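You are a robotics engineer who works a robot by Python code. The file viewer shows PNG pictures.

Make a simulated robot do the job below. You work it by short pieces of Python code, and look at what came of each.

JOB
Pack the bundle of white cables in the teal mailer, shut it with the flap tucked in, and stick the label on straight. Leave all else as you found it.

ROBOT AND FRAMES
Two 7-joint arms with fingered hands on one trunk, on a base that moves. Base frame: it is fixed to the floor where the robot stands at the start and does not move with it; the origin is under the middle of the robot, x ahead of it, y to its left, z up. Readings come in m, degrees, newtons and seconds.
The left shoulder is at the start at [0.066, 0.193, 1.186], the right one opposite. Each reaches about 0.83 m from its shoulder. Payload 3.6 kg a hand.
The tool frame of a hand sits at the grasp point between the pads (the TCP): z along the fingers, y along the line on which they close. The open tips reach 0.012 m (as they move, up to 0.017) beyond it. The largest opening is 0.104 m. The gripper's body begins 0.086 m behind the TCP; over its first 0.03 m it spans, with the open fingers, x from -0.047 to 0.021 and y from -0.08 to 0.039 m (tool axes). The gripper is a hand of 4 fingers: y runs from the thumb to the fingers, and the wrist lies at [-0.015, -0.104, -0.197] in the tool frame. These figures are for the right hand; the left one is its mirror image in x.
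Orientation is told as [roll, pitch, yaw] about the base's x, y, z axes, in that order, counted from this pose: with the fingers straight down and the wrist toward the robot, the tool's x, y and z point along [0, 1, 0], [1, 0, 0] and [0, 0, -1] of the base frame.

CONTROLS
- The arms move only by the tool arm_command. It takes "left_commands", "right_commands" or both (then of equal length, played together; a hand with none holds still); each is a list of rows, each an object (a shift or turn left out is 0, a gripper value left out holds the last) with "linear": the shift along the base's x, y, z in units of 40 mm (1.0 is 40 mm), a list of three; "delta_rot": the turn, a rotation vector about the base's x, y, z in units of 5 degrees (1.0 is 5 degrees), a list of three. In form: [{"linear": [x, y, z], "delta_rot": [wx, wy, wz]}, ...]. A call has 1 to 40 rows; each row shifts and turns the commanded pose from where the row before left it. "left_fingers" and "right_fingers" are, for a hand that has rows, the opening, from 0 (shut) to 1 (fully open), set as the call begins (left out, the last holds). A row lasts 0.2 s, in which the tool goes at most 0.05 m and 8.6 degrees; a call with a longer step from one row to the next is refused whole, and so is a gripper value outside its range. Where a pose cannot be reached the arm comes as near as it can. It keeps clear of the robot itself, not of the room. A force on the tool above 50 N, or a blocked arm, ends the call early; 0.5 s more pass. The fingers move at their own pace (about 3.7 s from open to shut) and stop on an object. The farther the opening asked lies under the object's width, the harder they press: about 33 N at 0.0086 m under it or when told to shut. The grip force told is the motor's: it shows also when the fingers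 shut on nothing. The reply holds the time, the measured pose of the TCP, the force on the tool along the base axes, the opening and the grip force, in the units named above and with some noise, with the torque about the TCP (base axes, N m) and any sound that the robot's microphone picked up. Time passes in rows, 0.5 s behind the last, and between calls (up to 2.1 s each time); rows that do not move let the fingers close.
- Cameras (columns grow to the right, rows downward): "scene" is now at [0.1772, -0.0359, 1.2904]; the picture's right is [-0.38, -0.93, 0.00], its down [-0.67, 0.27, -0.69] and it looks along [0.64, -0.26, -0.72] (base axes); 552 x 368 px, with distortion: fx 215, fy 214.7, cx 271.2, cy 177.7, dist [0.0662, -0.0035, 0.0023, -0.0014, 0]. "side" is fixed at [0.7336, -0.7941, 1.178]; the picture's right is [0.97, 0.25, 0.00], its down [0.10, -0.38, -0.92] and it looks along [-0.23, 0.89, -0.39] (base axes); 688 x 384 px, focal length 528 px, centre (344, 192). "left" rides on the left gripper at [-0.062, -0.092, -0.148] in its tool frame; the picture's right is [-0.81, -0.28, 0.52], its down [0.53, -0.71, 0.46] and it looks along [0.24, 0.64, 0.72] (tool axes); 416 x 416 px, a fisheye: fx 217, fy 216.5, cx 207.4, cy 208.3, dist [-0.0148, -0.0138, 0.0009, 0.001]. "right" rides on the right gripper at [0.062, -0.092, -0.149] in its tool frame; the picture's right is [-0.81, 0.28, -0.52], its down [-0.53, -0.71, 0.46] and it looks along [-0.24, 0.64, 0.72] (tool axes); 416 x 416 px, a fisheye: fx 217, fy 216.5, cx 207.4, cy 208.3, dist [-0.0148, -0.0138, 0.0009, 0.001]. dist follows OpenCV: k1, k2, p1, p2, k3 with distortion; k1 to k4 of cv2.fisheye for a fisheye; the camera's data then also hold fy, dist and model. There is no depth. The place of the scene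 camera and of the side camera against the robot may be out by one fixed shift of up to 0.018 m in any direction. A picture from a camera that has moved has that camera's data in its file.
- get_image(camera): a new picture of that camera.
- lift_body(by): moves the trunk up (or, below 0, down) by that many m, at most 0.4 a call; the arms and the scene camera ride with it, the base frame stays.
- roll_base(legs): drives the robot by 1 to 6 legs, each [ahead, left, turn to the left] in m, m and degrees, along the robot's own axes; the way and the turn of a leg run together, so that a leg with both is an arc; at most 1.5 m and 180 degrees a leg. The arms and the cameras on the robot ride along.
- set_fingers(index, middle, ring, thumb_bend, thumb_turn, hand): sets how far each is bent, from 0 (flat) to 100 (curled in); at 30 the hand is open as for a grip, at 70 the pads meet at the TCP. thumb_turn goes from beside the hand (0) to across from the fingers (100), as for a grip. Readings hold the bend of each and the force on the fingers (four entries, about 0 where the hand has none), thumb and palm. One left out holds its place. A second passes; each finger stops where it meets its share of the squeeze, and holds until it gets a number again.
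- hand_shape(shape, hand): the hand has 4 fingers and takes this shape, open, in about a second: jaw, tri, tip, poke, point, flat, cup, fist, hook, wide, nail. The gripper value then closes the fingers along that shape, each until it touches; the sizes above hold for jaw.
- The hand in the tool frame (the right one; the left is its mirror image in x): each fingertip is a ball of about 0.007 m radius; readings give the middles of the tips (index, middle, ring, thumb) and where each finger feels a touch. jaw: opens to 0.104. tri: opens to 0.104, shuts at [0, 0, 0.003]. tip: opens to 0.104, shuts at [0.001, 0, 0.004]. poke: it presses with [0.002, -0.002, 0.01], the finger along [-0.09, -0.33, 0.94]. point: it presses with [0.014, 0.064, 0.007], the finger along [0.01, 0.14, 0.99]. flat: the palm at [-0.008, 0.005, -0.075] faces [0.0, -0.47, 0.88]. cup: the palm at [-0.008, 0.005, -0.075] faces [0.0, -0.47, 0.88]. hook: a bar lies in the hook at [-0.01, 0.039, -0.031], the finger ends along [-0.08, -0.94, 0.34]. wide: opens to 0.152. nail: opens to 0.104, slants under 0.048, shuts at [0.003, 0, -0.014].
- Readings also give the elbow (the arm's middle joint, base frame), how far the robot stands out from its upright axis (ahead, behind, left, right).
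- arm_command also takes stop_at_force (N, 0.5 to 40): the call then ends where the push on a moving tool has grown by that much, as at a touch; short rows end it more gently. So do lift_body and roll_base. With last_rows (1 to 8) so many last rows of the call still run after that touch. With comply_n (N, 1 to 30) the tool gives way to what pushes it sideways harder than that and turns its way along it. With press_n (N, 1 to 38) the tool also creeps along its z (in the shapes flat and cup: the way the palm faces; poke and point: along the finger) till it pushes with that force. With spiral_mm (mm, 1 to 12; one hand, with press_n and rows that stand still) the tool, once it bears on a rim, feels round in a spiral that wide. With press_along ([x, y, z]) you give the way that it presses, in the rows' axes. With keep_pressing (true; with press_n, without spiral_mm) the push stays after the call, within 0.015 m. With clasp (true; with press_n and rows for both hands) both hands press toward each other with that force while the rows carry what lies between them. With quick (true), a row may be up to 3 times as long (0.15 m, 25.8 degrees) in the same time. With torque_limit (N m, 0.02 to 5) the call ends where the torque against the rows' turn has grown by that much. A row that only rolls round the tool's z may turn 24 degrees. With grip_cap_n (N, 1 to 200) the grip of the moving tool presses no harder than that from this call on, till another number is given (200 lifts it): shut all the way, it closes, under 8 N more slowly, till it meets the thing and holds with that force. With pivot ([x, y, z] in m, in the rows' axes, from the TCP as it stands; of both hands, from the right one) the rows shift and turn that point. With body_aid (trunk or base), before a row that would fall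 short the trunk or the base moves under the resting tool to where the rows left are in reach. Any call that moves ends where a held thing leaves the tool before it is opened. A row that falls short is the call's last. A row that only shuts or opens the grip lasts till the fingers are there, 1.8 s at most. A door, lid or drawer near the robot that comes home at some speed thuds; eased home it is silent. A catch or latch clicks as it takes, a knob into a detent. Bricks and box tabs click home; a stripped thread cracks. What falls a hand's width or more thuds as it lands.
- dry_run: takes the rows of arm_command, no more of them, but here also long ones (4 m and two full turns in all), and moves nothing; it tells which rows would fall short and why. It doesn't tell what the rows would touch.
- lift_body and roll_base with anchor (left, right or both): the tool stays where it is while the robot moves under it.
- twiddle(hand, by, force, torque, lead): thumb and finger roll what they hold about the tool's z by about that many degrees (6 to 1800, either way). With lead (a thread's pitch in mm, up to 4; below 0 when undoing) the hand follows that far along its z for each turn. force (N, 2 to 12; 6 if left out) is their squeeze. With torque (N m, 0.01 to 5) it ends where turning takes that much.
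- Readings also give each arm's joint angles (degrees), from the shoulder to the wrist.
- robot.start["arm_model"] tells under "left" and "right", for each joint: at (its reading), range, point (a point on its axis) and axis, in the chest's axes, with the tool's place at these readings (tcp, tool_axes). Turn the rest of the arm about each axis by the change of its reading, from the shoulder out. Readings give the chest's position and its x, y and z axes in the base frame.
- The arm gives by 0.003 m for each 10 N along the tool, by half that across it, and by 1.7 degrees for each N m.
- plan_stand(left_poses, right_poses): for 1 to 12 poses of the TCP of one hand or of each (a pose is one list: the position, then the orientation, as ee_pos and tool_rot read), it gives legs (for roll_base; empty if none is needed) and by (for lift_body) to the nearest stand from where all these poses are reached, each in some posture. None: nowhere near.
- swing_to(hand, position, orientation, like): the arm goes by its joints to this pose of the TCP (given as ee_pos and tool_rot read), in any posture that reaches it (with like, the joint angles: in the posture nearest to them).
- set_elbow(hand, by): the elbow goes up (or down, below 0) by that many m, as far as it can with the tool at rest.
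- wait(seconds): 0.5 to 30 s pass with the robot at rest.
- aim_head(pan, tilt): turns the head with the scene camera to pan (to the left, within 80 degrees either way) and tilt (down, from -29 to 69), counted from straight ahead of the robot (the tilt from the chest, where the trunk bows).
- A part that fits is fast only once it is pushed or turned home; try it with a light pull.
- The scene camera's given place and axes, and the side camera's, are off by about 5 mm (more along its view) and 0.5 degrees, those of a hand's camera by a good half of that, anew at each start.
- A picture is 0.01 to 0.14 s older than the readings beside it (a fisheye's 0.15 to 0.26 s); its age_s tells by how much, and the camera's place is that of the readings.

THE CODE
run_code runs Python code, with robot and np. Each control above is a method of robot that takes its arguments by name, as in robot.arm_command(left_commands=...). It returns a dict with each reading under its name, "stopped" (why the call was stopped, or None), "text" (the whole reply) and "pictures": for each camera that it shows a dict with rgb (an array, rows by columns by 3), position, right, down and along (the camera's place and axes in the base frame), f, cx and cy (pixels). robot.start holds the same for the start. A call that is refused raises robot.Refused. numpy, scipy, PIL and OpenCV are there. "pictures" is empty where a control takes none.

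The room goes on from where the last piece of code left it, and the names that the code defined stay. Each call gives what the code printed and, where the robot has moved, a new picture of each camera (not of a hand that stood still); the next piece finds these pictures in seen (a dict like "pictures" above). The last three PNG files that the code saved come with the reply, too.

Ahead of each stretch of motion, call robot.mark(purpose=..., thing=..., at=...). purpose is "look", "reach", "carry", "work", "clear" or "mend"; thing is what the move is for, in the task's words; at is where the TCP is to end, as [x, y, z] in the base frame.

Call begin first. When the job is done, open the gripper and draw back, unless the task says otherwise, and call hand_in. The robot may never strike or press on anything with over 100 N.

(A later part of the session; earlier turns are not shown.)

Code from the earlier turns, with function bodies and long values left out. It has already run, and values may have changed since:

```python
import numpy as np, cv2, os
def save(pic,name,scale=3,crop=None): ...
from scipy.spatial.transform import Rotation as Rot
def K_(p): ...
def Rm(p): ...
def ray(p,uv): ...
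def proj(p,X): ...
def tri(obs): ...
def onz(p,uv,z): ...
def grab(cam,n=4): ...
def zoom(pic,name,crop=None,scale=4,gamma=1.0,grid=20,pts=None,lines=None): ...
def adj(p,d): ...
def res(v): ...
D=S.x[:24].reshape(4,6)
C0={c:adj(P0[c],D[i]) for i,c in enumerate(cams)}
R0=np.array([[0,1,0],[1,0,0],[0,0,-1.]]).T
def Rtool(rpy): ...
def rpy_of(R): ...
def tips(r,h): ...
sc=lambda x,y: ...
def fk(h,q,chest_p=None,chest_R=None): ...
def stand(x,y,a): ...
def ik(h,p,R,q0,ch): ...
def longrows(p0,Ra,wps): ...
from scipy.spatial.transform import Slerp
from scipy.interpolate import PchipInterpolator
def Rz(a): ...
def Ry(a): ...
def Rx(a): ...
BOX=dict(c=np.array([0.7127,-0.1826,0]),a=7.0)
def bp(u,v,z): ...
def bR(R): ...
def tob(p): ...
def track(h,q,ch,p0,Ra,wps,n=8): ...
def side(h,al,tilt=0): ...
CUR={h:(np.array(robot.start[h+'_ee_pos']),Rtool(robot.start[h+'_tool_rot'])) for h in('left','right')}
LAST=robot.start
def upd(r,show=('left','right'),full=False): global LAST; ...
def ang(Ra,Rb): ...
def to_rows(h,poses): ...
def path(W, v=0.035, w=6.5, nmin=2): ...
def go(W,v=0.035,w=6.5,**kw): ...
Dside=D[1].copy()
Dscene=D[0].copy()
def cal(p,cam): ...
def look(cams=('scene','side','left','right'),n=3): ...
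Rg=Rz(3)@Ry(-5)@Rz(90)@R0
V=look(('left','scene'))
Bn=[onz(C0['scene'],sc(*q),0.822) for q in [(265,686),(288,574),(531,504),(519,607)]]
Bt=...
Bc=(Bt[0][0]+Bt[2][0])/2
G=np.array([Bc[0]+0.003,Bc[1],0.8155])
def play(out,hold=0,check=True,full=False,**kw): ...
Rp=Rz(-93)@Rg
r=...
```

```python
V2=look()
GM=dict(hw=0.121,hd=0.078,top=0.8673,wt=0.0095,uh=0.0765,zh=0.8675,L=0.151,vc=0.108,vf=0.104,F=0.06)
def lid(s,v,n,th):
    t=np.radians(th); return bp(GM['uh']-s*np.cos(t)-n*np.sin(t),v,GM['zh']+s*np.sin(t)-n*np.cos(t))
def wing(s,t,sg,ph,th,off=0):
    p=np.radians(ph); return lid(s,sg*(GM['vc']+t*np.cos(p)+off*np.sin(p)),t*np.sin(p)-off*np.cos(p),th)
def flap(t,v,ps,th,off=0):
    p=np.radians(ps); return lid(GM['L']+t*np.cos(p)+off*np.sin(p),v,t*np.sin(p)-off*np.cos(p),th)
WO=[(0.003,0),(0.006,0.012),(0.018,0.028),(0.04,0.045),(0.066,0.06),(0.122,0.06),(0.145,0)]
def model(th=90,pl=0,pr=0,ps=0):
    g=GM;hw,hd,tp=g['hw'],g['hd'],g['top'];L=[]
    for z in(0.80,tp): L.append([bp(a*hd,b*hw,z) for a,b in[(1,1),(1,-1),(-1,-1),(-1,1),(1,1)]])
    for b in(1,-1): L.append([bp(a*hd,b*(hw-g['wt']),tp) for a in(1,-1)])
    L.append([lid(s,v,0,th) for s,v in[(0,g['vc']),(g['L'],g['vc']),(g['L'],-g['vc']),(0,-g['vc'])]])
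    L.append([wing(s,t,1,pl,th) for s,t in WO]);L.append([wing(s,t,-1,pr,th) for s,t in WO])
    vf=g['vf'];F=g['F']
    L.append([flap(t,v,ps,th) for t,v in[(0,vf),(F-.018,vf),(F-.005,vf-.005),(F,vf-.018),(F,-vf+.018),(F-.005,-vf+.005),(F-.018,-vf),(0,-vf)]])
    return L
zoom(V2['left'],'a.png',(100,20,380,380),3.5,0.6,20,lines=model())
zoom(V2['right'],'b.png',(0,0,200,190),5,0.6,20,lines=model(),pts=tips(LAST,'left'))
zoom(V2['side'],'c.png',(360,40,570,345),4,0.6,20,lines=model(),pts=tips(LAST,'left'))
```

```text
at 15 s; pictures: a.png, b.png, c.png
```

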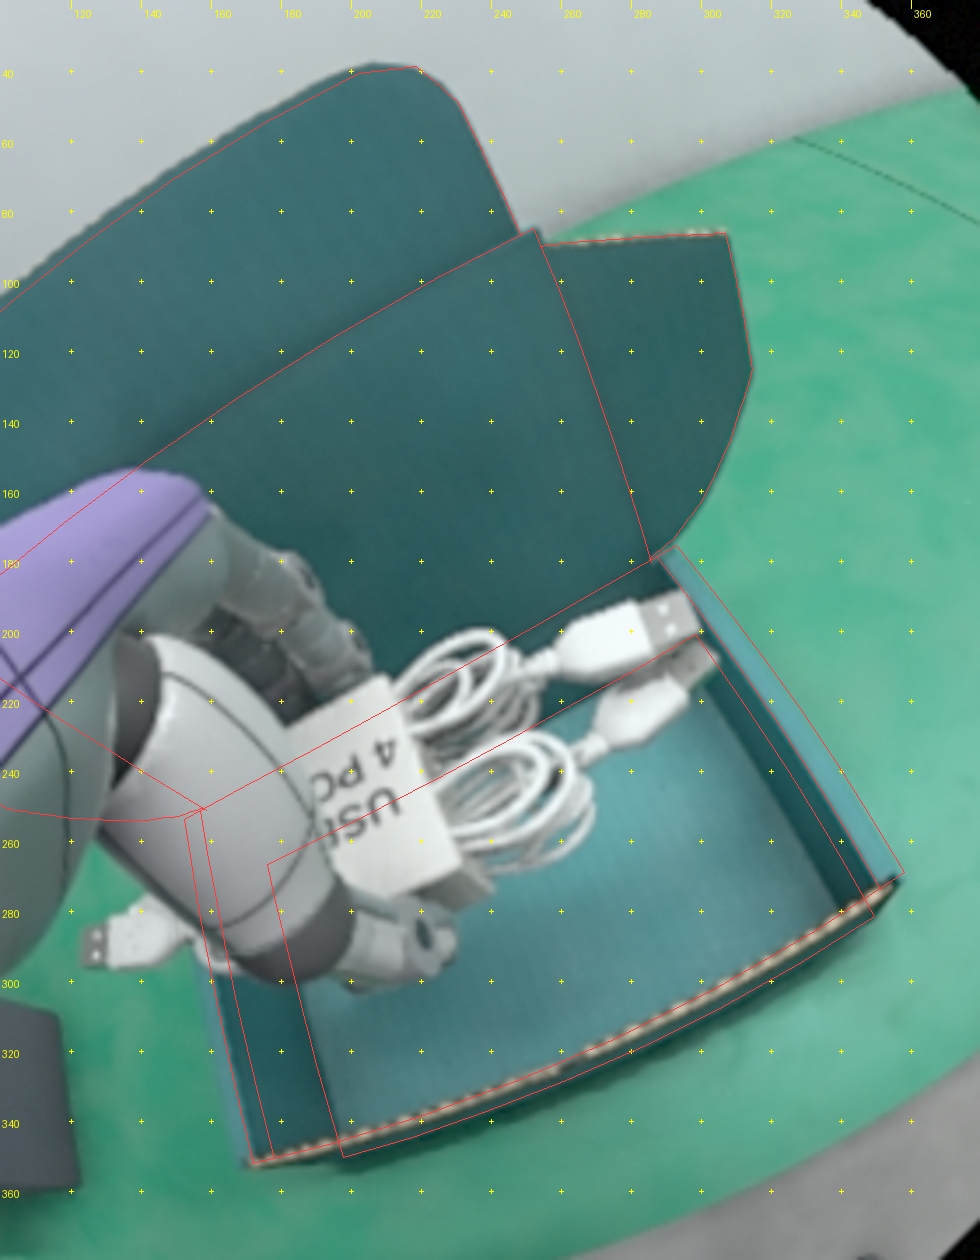

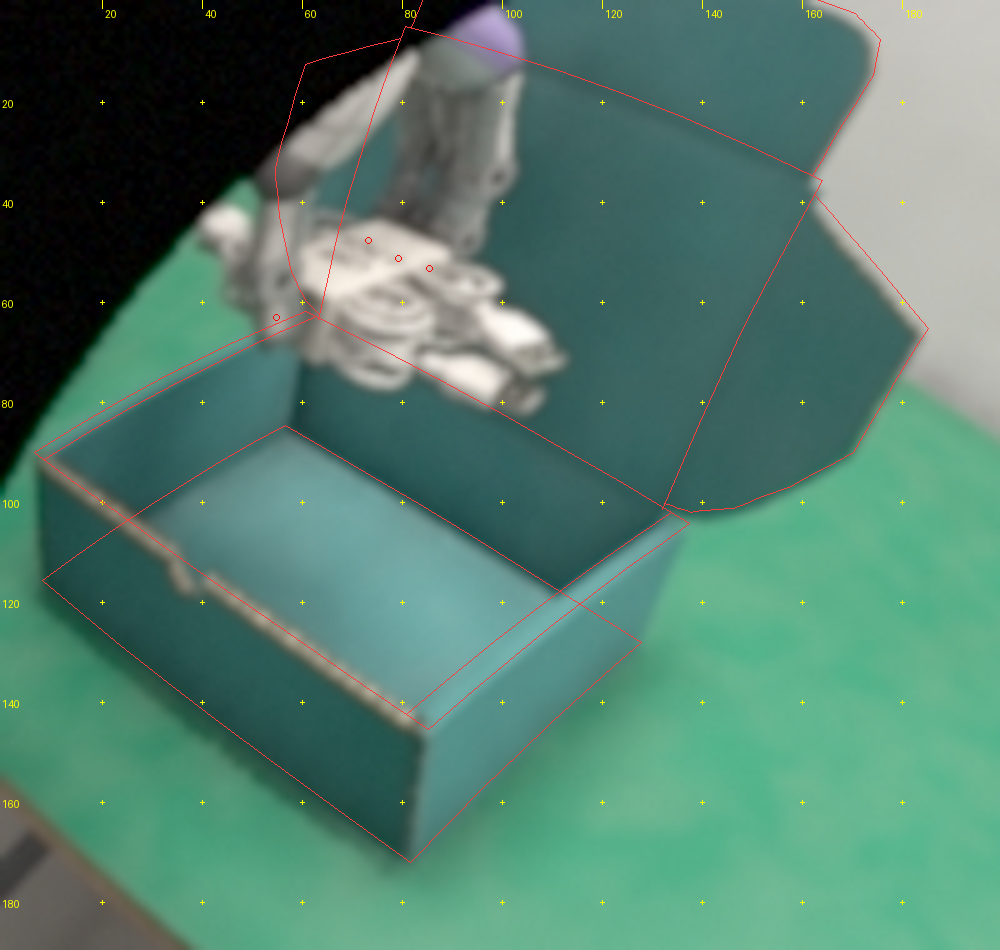

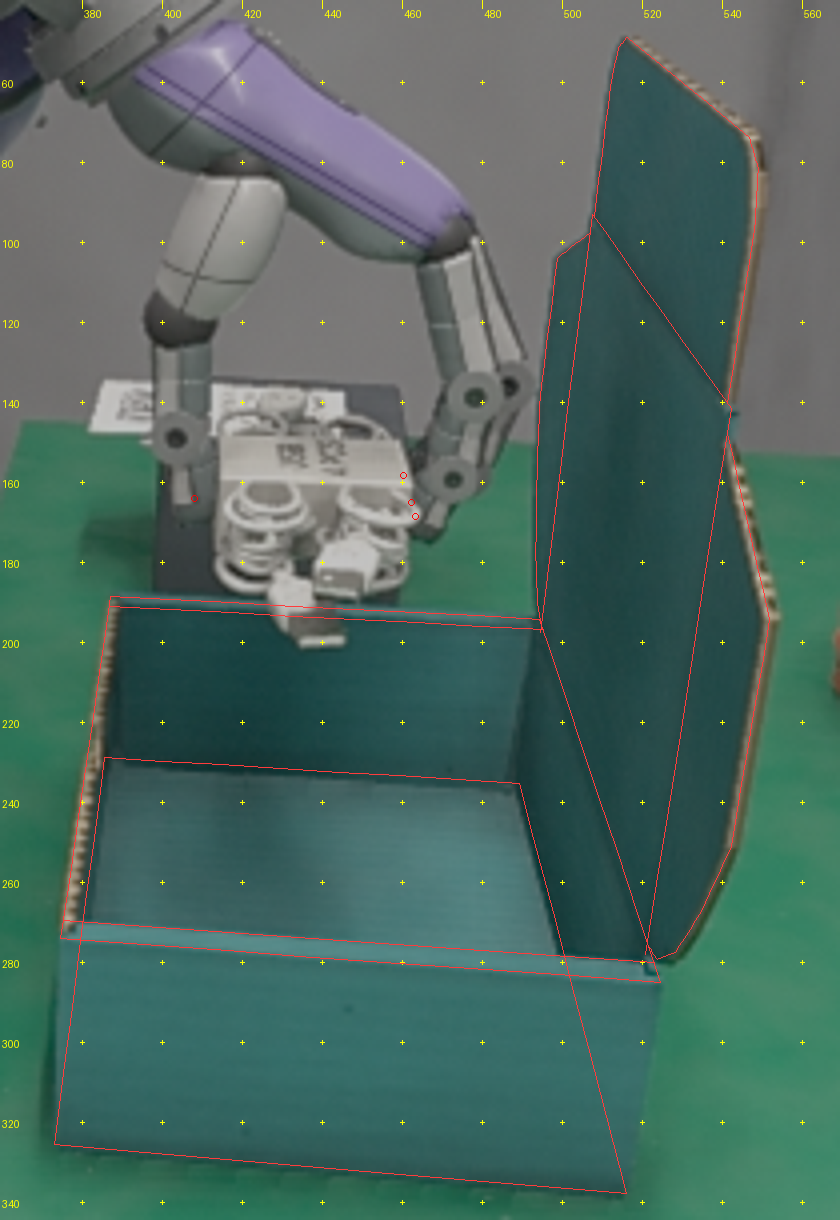

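```python
Rpl=Rz(-86)@Rg
r=go({'left':[(bp(-0.005,-0.003,0.89),Rpl),(bp(-0.004,-0.003,0.8168),Rpl)]},v=0.028,hold=2)
V=look(('left','side'))
zoom(V['left'],'a.png',(60,60,400,400),3,0.6,20,lines=model())
```

```text
t 16.2 stopped None
   left_mean force [0.39, 0.21, -0.17]
   left_touch [[-0.0062, 0.0258, 0.0035], [0.0113, 0.0263, 0.0036], [0.0275, 0.0234, 0.0001], [-0.0003, -0.0296, 0.0029]]
   right_mean force [0.61, 0.24, 0.34]
   left joints allow a turn about the tool's z of [130.0, -110.0]
  left [0.7107, -0.187, 0.817] [-5.2, 0.0, 6.8] box [-0.0025 -0.0041  0.817 ] F [-0.2, 0.2, -0.2] T [-0.01, 0.0, 0.01] w 0.0478 g 14.2 ff [7.8, 4.5, 1.8, 0.0, 14.1, 0.1] q [62.3, 13.7, -50.1, 96.1, 10.4, -81.3, 52.9] el [0.3969, 0.0259, 0.9463]
at 16 s; pictures: scene, left, side, a.png
```

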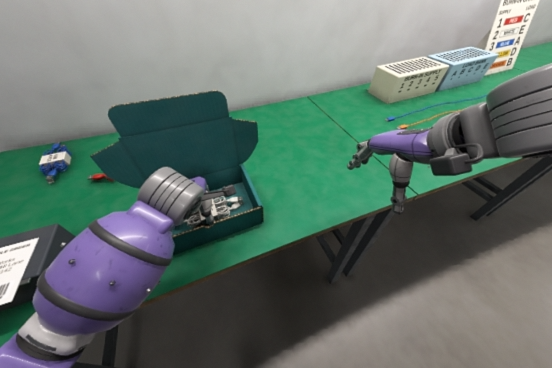

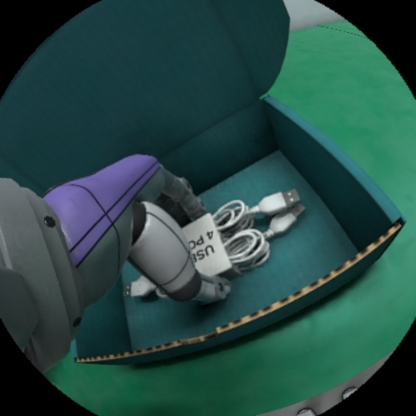

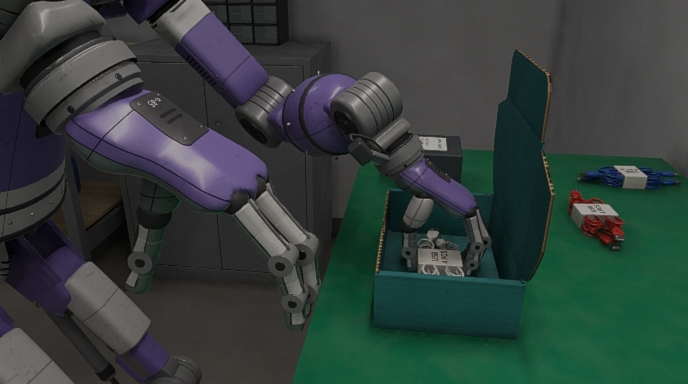

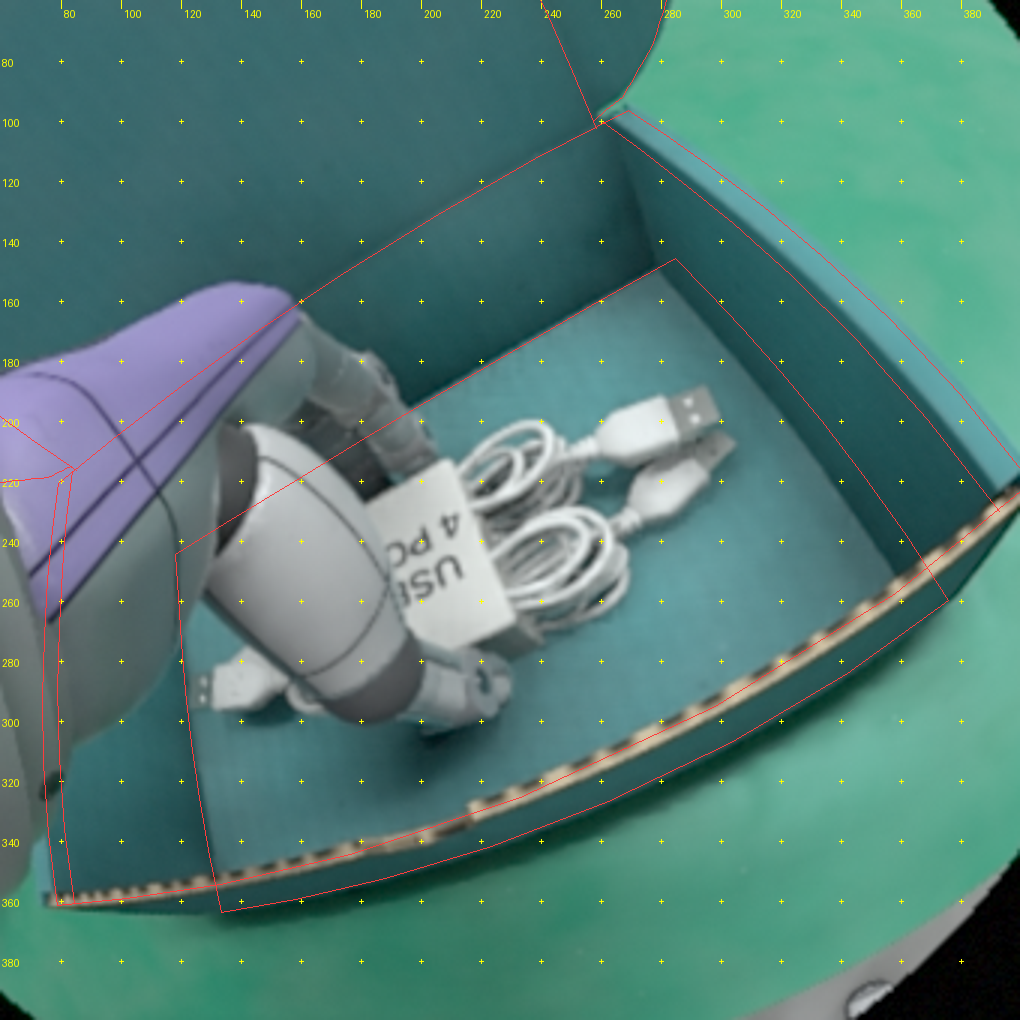

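```python
robot.mark(purpose='clear',thing='bundle of white cables',at=bp(-0.01,-0.004,0.9).tolist())
r=upd(robot.arm_command(left_commands=[{}],left_fingers=0.62),show=['left'])
def pinch_pose(P,R): return (np.array(P)-R[:,2]*0.0035,R)
Rf=bR(Ry(-25)@R0)
Pf=pinch_pose(bp(0.078,-0.006,1.0635),Rf)
robot.mark(purpose='reach',thing='flap of the teal mailer',at=Pf[0].tolist())
r=go({'left':[(bp(-0.004,-0.004,0.855),Rpl),(bp(-0.012,-0.004,0.95),bR(Ry(-8)@R0)),(bp(0.0,-0.005,1.07),bR(Ry(-22)@R0)),(bp(0.045,-0.006,1.102),Rf),(bp(0.072,-0.006,1.088),Rf),Pf]},v=0.035,hold=2)
V=look(('left','side'))
zoom(V['left'],'a.png',(60,60,400,400),3,0.6,20,lines=model())
zoom(V['side'],'c.png',(360,0,600,345),3.5,0.6,20,lines=model(),pts=tips(LAST,'left'))
```

```text
t 17.4 stopped None
   left_mean force [-0.24, 0.04, 0.14]
   right_mean force [0.03, 0.38, -0.11]
   left joints allow a turn about the tool's z of [130.0, -110.0]
  left [0.7107, -0.1868, 0.817] [-5.2, 0.0, 6.8] box [-0.0025 -0.0039  0.817 ] F [0.1, -0.5, 0.6] T [0.01, -0.04, 0.02] w 0.0641 g 0.1 ff [0.0, 0.1, 0.0, 0.0, 0.0, 0.1] q [62.3, 13.7, -50.1, 96.0, 10.4, -81.3, 52.9] el [0.3969, 0.0259, 0.9463]
t 20.3 stopped None
   left_mean force [0.3, -0.2, 0.3]
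   right_mean force [-0.13, 0.28, 0.28]
   left joints allow a turn about the tool's z of [150.0, -70.0]
  left [0.7891, -0.1785, 1.0656] [0.0, -25.1, 7.4] box [ 0.0763 -0.0052  1.0656] F [-0.8, -0.8, -0.2] T [0.0, -0.01, -0.02] w 0.0641 g 0.0 ff [0.0, 0.0, 0.1, 0.0, 0.0, 0.0] q [89.2, 12.9, -53.3, 101.8, 7.8, -92.0, 54.3] el [0.4852, 0.0298, 1.0596]
at 20 s; pictures: scene, left, side, a.png, c.png
```

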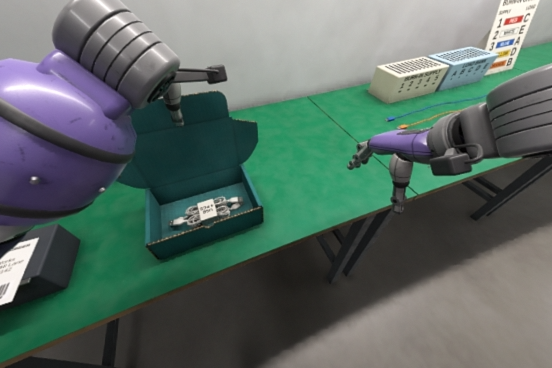

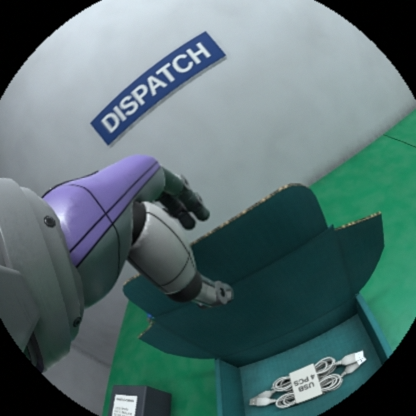

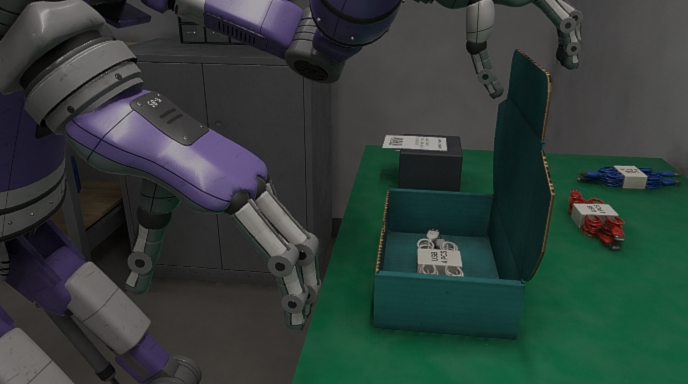

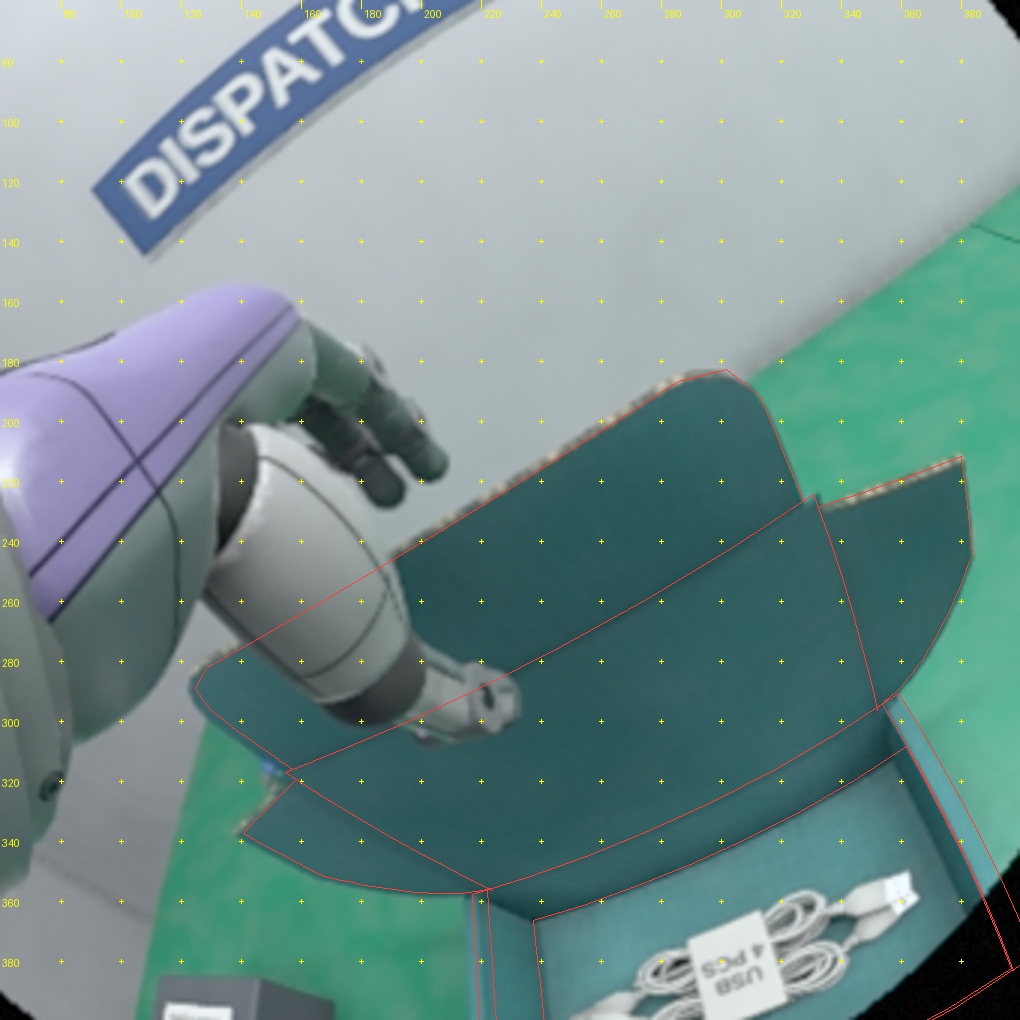

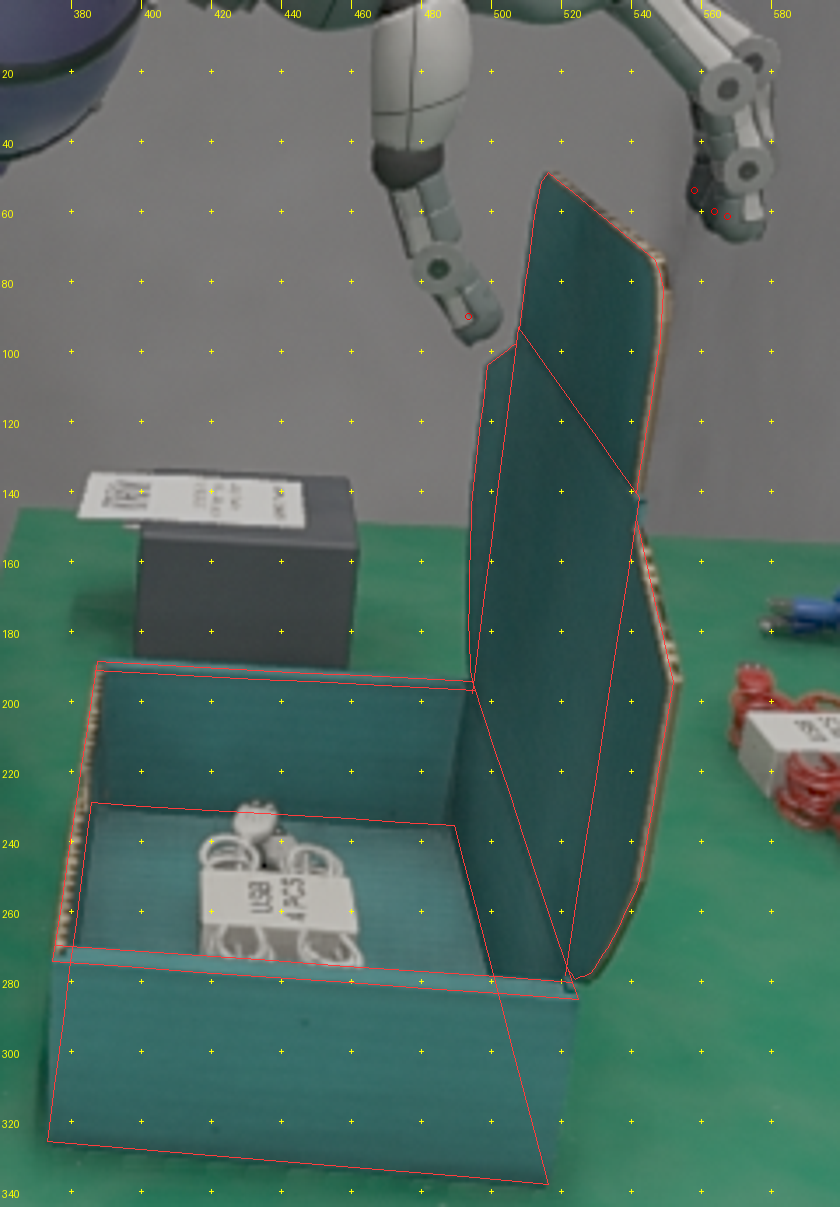

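```python
def flap_pose(ps,be,th=90,t=0.045,v=-0.0055):
    R=bR(Ry(-be)@R0); return pinch_pose(flap(t,v,ps,th)+bR(np.array([0.001,0,0])),R)
robot.mark(purpose='work',thing='flap of the teal mailer',at=flap_pose(130,85)[0].tolist())
r=upd(robot.arm_command(left_commands=[{}]*3,left_fingers=0.0,grip_cap_n=8),show=['left'])
print(r['left_fingertips'])
V=look(('side',))
zoom(V['side'],'a.png',(360,0,600,345),3,0.6,20,lines=model(),pts=tips(LAST,'left'))
if r['left_width']<0.01:
    r=play({'left':[flap_pose(ps,25+ps*60/130) for ps in (4,12,22,33,44,55,64,70)]},hold=2)
    V=look(('side','left'))
    zoom(V['side'],'c.png',(360,0,600,345),3,0.6,20,lines=model(ps=70),pts=tips(LAST,'left'))
```

```text
t 23.5 stopped None
   left_mean force [-0.18, -0.03, 0.1]
   left_touch [[-0.0067, 0.0033, -0.0143], [0.0108, -0.0017, 0.002], [0.0279, -0.001, -0.0012], [-0.0005, -0.0063, 0.005]]
   right_mean force [0.0, 0.16, 0.02]
   left joints allow a turn about the tool's z of [150.0, -70.0]
  left [0.7888, -0.1788, 1.0656] [0.1, -24.9, 7.3] box [ 0.076  -0.0055  1.0656] F [0.0, 0.9, 0.6] T [-0.01, 0.09, -0.06] w 0.0 g 8.2 ff [2.8, 2.1, 2.3, 0.0, 7.7, 0.0] q [89.2, 12.9, -53.2, 101.9, 8.0, -92.0, 54.2] el [0.4852, 0.0298, 1.0596]
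[[-0.0056, 0.0031, 0.0042], [0.0114, 0.0028, 0.0047], [0.0278, 0.0044, 0.0008], [0.0001, -0.0121, 0.0029]]
t 26.0 stopped None
   left_mean force [-2.99, 0.15, 12.81]
   left_touch [[-0.008, 0.0096, -0.0201], [0.011, 0.0002, 0.0018], [0.0275, 0.0011, -0.0005], [0.0002, -0.0038, 0.0033]]
   right_mean force [-0.01, 0.21, -0.52]
   left joints allow a turn about the tool's z of [120.0, -110.0]
  left [0.7424, -0.1843, 1.0457] [0.0, -57.8, 6.7] box [ 0.0293 -0.0053  1.0457] F [-2.6, 0.1, 12.2] T [0.08, 0.13, -0.07] w 0.0027 g 8.0 ff [6.3, 4.7, 3.3, 0.1, 9.9, 0.0] q [74.7, 22.3, -70.4, 116.9, -37.1, -80.9, 73.7] el [0.4248, 0.0739, 0.9941]
at 26 s; pictures: scene, left, side, a.png, c.png
```

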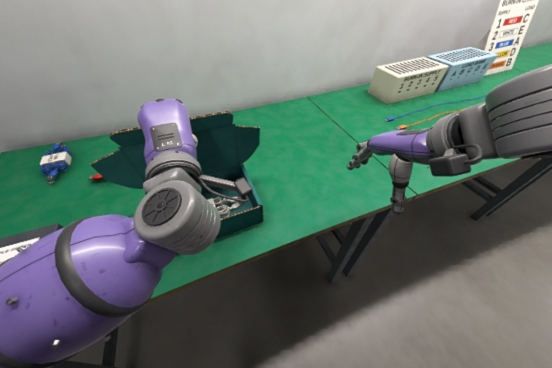

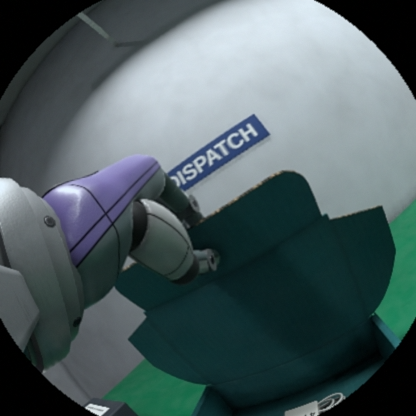

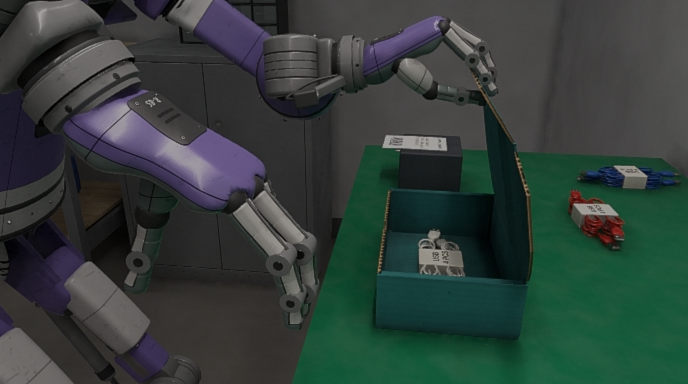

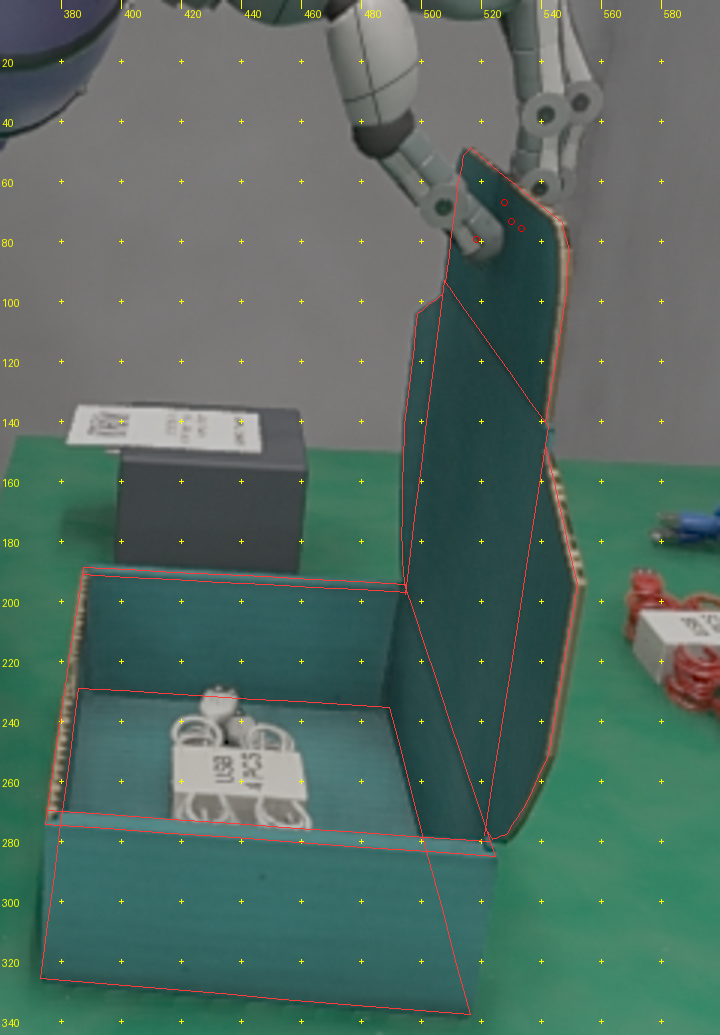

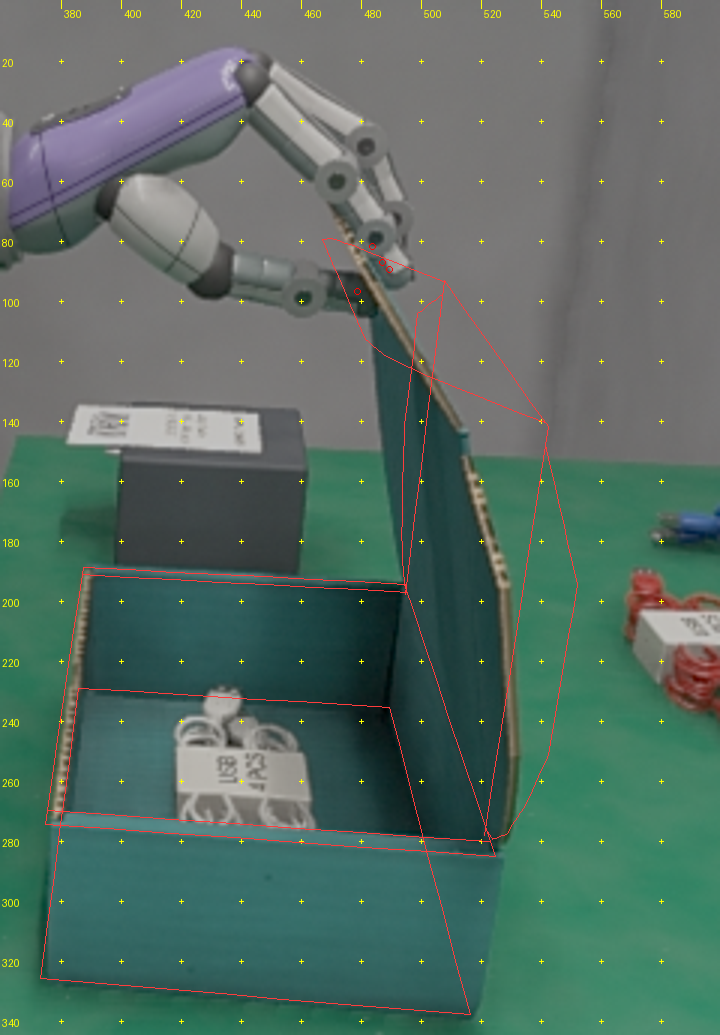

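```python
V=look()
zoom(V['left'],'a.png',(90,130,416,416),3.5,0.5,20)
zoom(V['side'],'b.png',(440,40,560,345),4,0.6,10)
zoom(V['right'],'c.png',(0,0,200,190),5,0.6,20,lines=model(80,0,0,20))
```

```text
at 26 s; pictures: a.png, b.png, c.png
```

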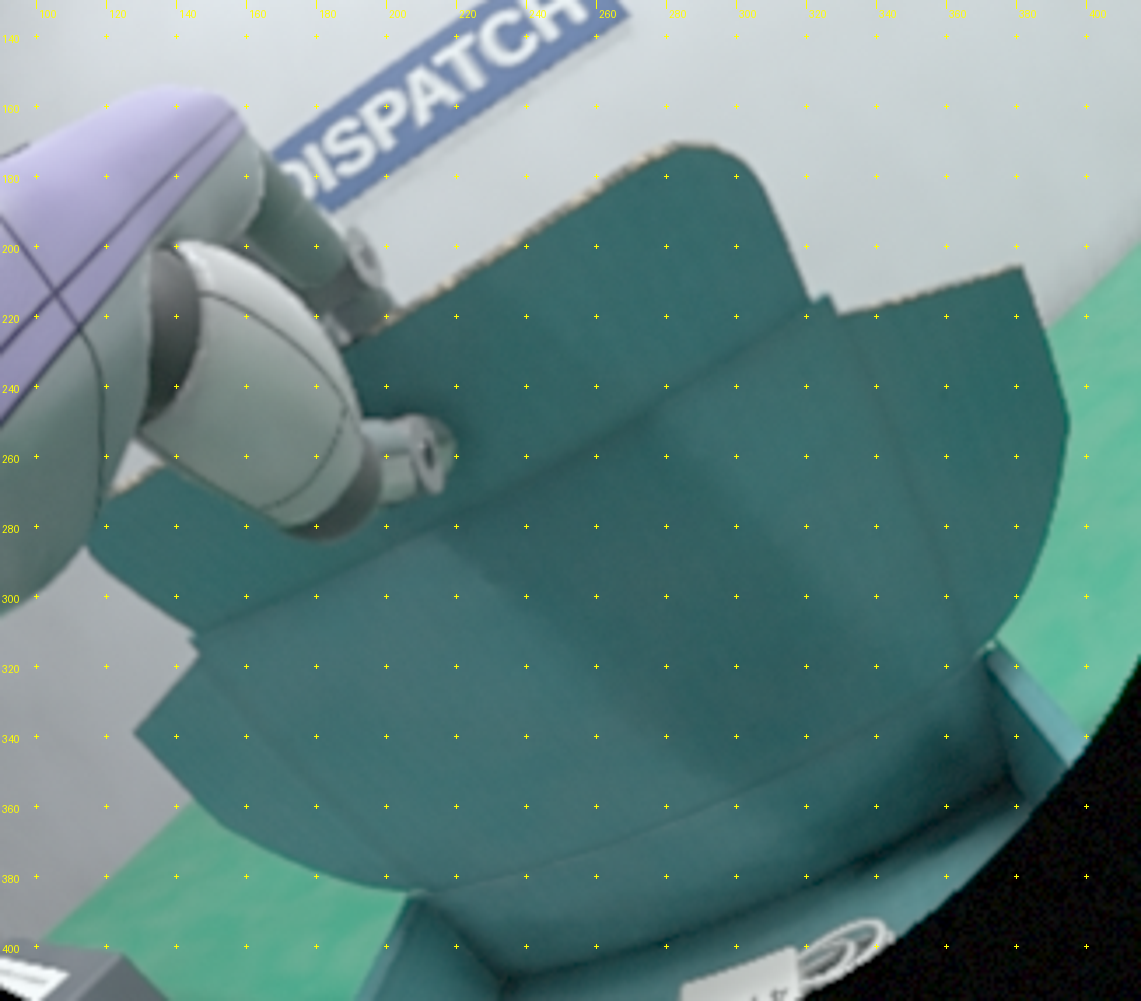

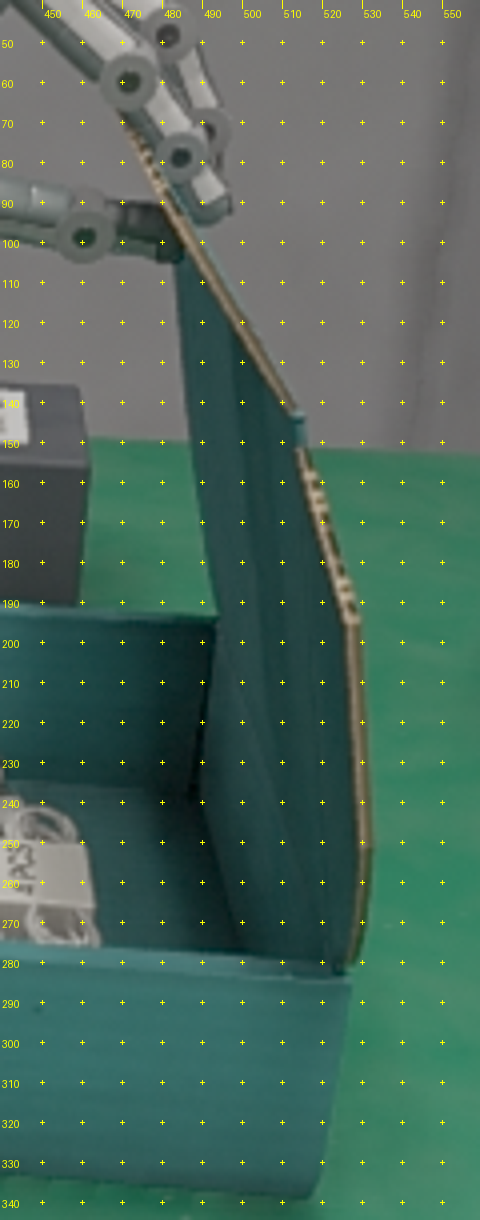

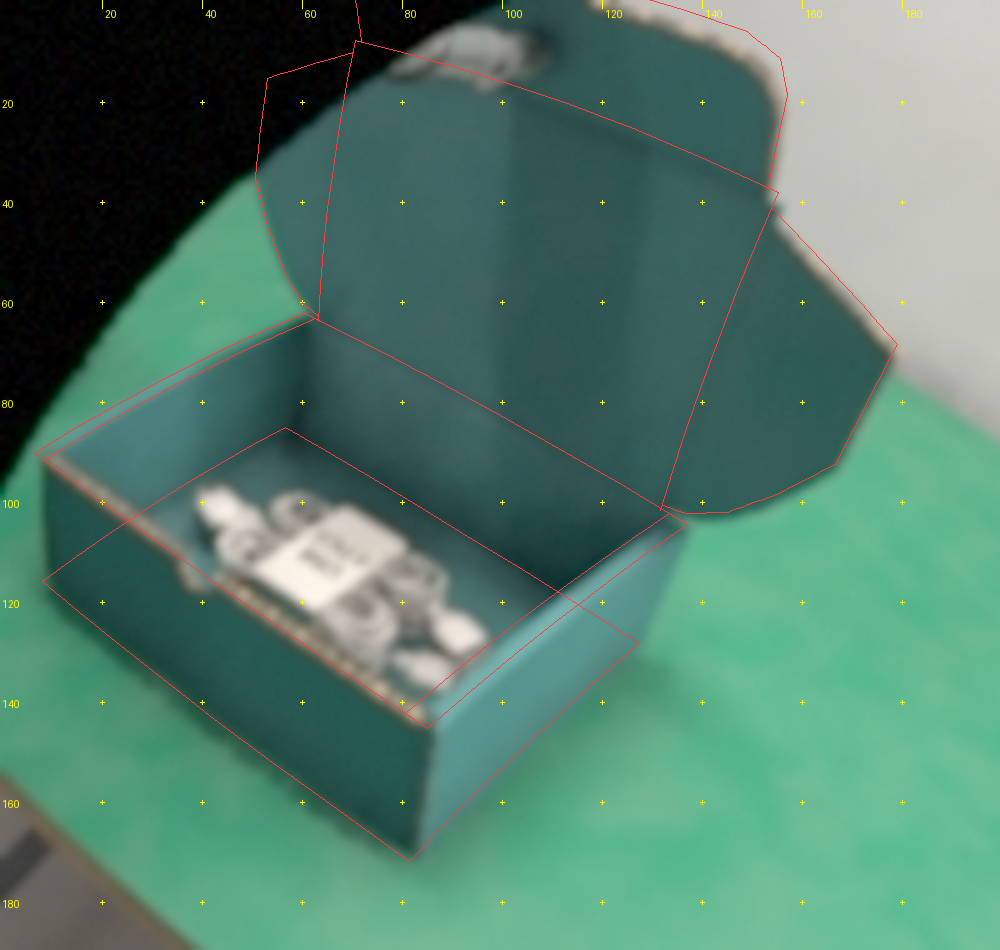

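```python
def onv(p,uv,v):
    d=ray(p,uv); o=tob(p['position']); db=d@Rz(BOX['a']); return o+db*(v-o[1])/db[1]
BOX['c']=bp(0.002,0,0)
print('BRT',onv(V['side'],(527,285),-0.121))
cr=onv(V['side'],(513.3,142),-0.104);print('crease',cr, np.degrees(np.arctan2(cr[2]-GM['zh'],GM['uh']-cr[0])))
e=onv(V['side'],(487.5,99),-0.104);print('edge',e,np.degrees(np.arctan2(cr[0]-e[0],e[2]-cr[2])))
Tt=np.array([tob(x) for x in tips(LAST,'left')]);print(Tt); pm=(Tt[1]+Tt[3])/2; print(pm-cr,np.hypot(*(pm-cr)[[0,2]]))
zoom(V['left'],'a.png',(90,130,416,416),3.5,0.5,20,lines=model(79,0,0,27))
```

```text
BRT [ 0.0783 -0.121   0.8676]
crease [ 0.0487 -0.104   1.0158] 79.39539066321154
edge [ 0.0201 -0.104   1.0568] 35.00517162392234
[[ 0.0335 -0.0127  1.0473]
 [ 0.0332  0.0052  1.0462]
 [ 0.031   0.0225  1.049 ]
 [ 0.0239 -0.0055  1.0373]]
[-0.0202  0.1038  0.0259] 0.03286701583091836
at 26 s; pictures: a.png
```

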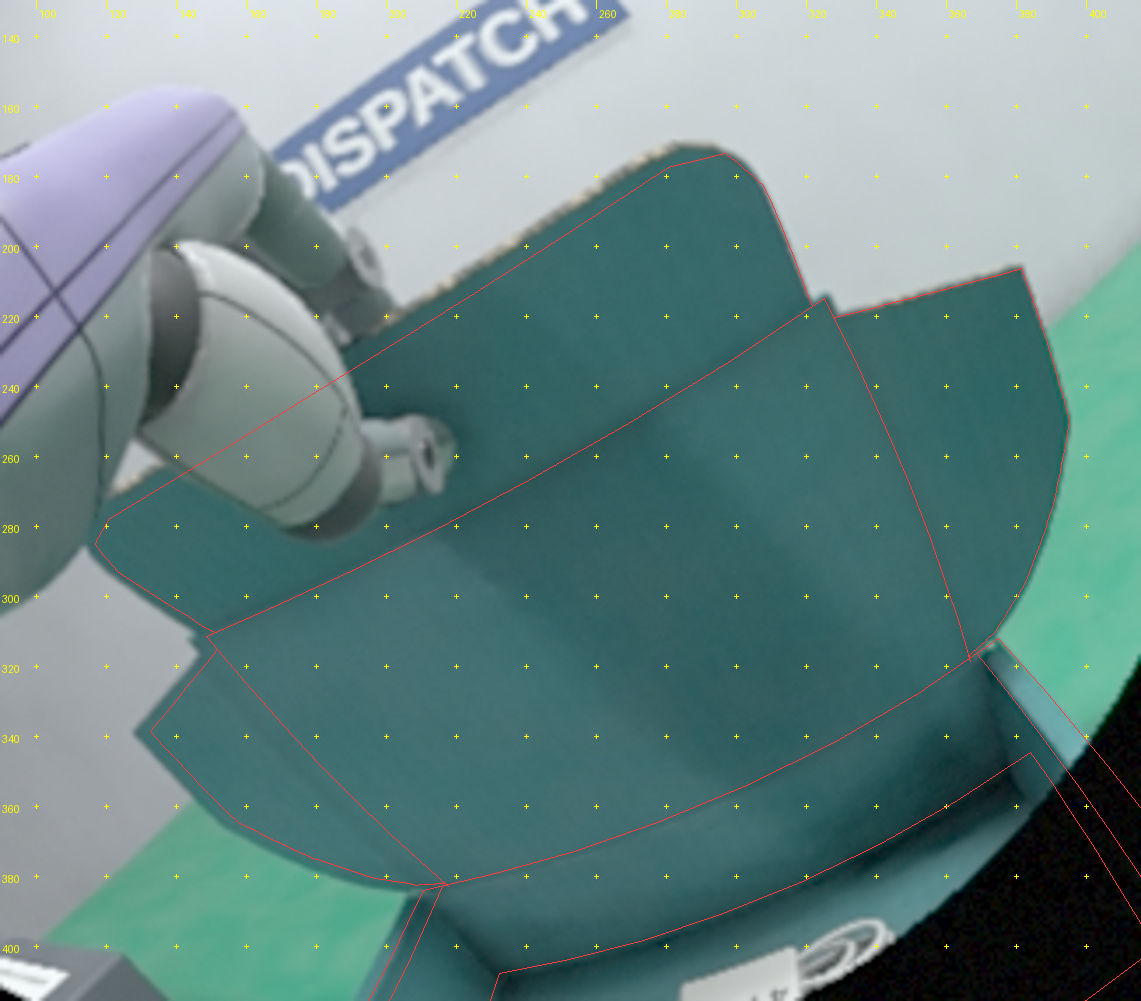

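```python
d=robot.dry_run(left_commands=[{}]); print(d['text']); print({k:v for k,v in d.items() if k not in('text','pictures')}); print(tips(LAST,'left'))
print(flap_pose(70,57.3)[0],CUR['left'][0], LAST['chest position'])
g=robot.get_image(camera='side'); print(g['text'])
```

```text
every row is in reach
left fingertips at the last pose, as now bent (base frame): [[0.751, -0.19, 1.039], [0.749, -0.172, 1.038], [0.745, -0.156, 1.041], [0.741, -0.184, 1.029]]
{'stopped': None, 'every row is in reach': '', 'left fingertips at the last pose, as now bent (base frame)': [[0.751, -0.19, 1.039], [0.749, -0.172, 1.038], [0.745, -0.156, 1.041], [0.741, -0.184, 1.029]]}
[[ 0.7495 -0.1909  1.0473]
 [ 0.747  -0.1732  1.0462]
 [ 0.7427 -0.1563  1.049 ]
 [ 0.7391 -0.1849  1.0373]]
[ 0.7474 -0.1839  1.0358] [ 0.7424 -0.1843  1.0457] [0.2135, -0.2444, 1.1953]
taken
at 26 s; pictures: scene, side
```

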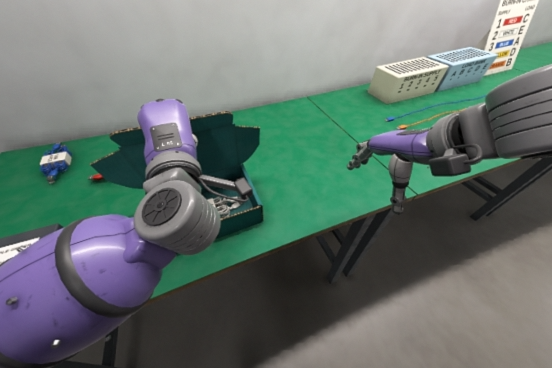

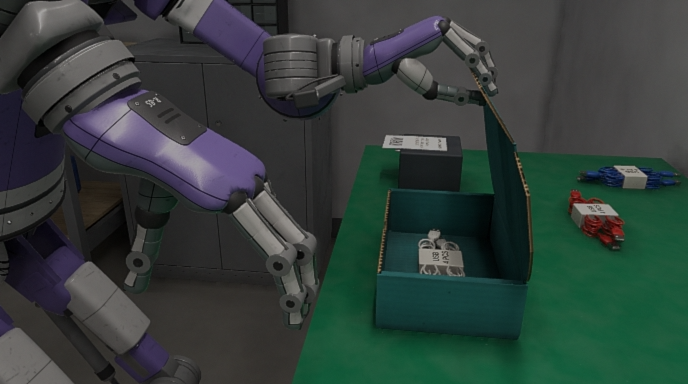

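```python
def sync(h):
    d=robot.dry_run(**{h+'_commands':[{}]}); T=np.array(d[h+' fingertips at the last pose, as now bent (base frame)'])
    off=(T-tips(LAST,h)).mean(0); CUR[h]=(np.array(LAST[h+'_ee_pos'])+off,CUR[h][1]); return off
print(sync('left'))
seq=[(50,84,61),(53,85,66),(58,86.5,71),(65,88,76),(73,89,80),(82,90,83),(90,90,85)]
r=play({'left':[flap_pose(ps,be,th,t=0.033) for ps,th,be in seq]},hold=2,left_fingers=0.0,grip_cap_n=20)
V=look(('side','left'))
zoom(V['side'],'c.png',(300,0,600,345),3,0.6,20,lines=model(ps=90),pts=tips(LAST,'left'))
```

```text
[ 0.0019  0.0008 -0.0082]
t 28.2 stopped None
   left_mean force [-1.91, 3.03, 7.26]
   left_touch [[-0.002, -0.0013, 0.004], [0.0132, -0.0018, 0.0032], [0.0271, -0.0022, 0.0004], [0.0015, -0.0043, 0.0019]]
   right_mean force [0.02, 0.07, -0.02]
   left joints allow a turn about the tool's z of [220.0, -130.0]
  left [0.7543, -0.185, 1.0228] [4.9, -85.0, 2.1] box [ 0.039  -0.0075  1.0228] F [-0.9, 0.8, 7.6] T [0.2, 0.0, -0.08] w 0.0 g 20.3 ff [10.4, 9.1, 4.2, 0.1, 16.3, 0.0] q [70.9, 20.7, -80.4, 96.1, -76.9, -77.2, 101.9] el [0.4126, 0.0572, 0.9725]
at 28 s; pictures: scene, left, side, c.png
```

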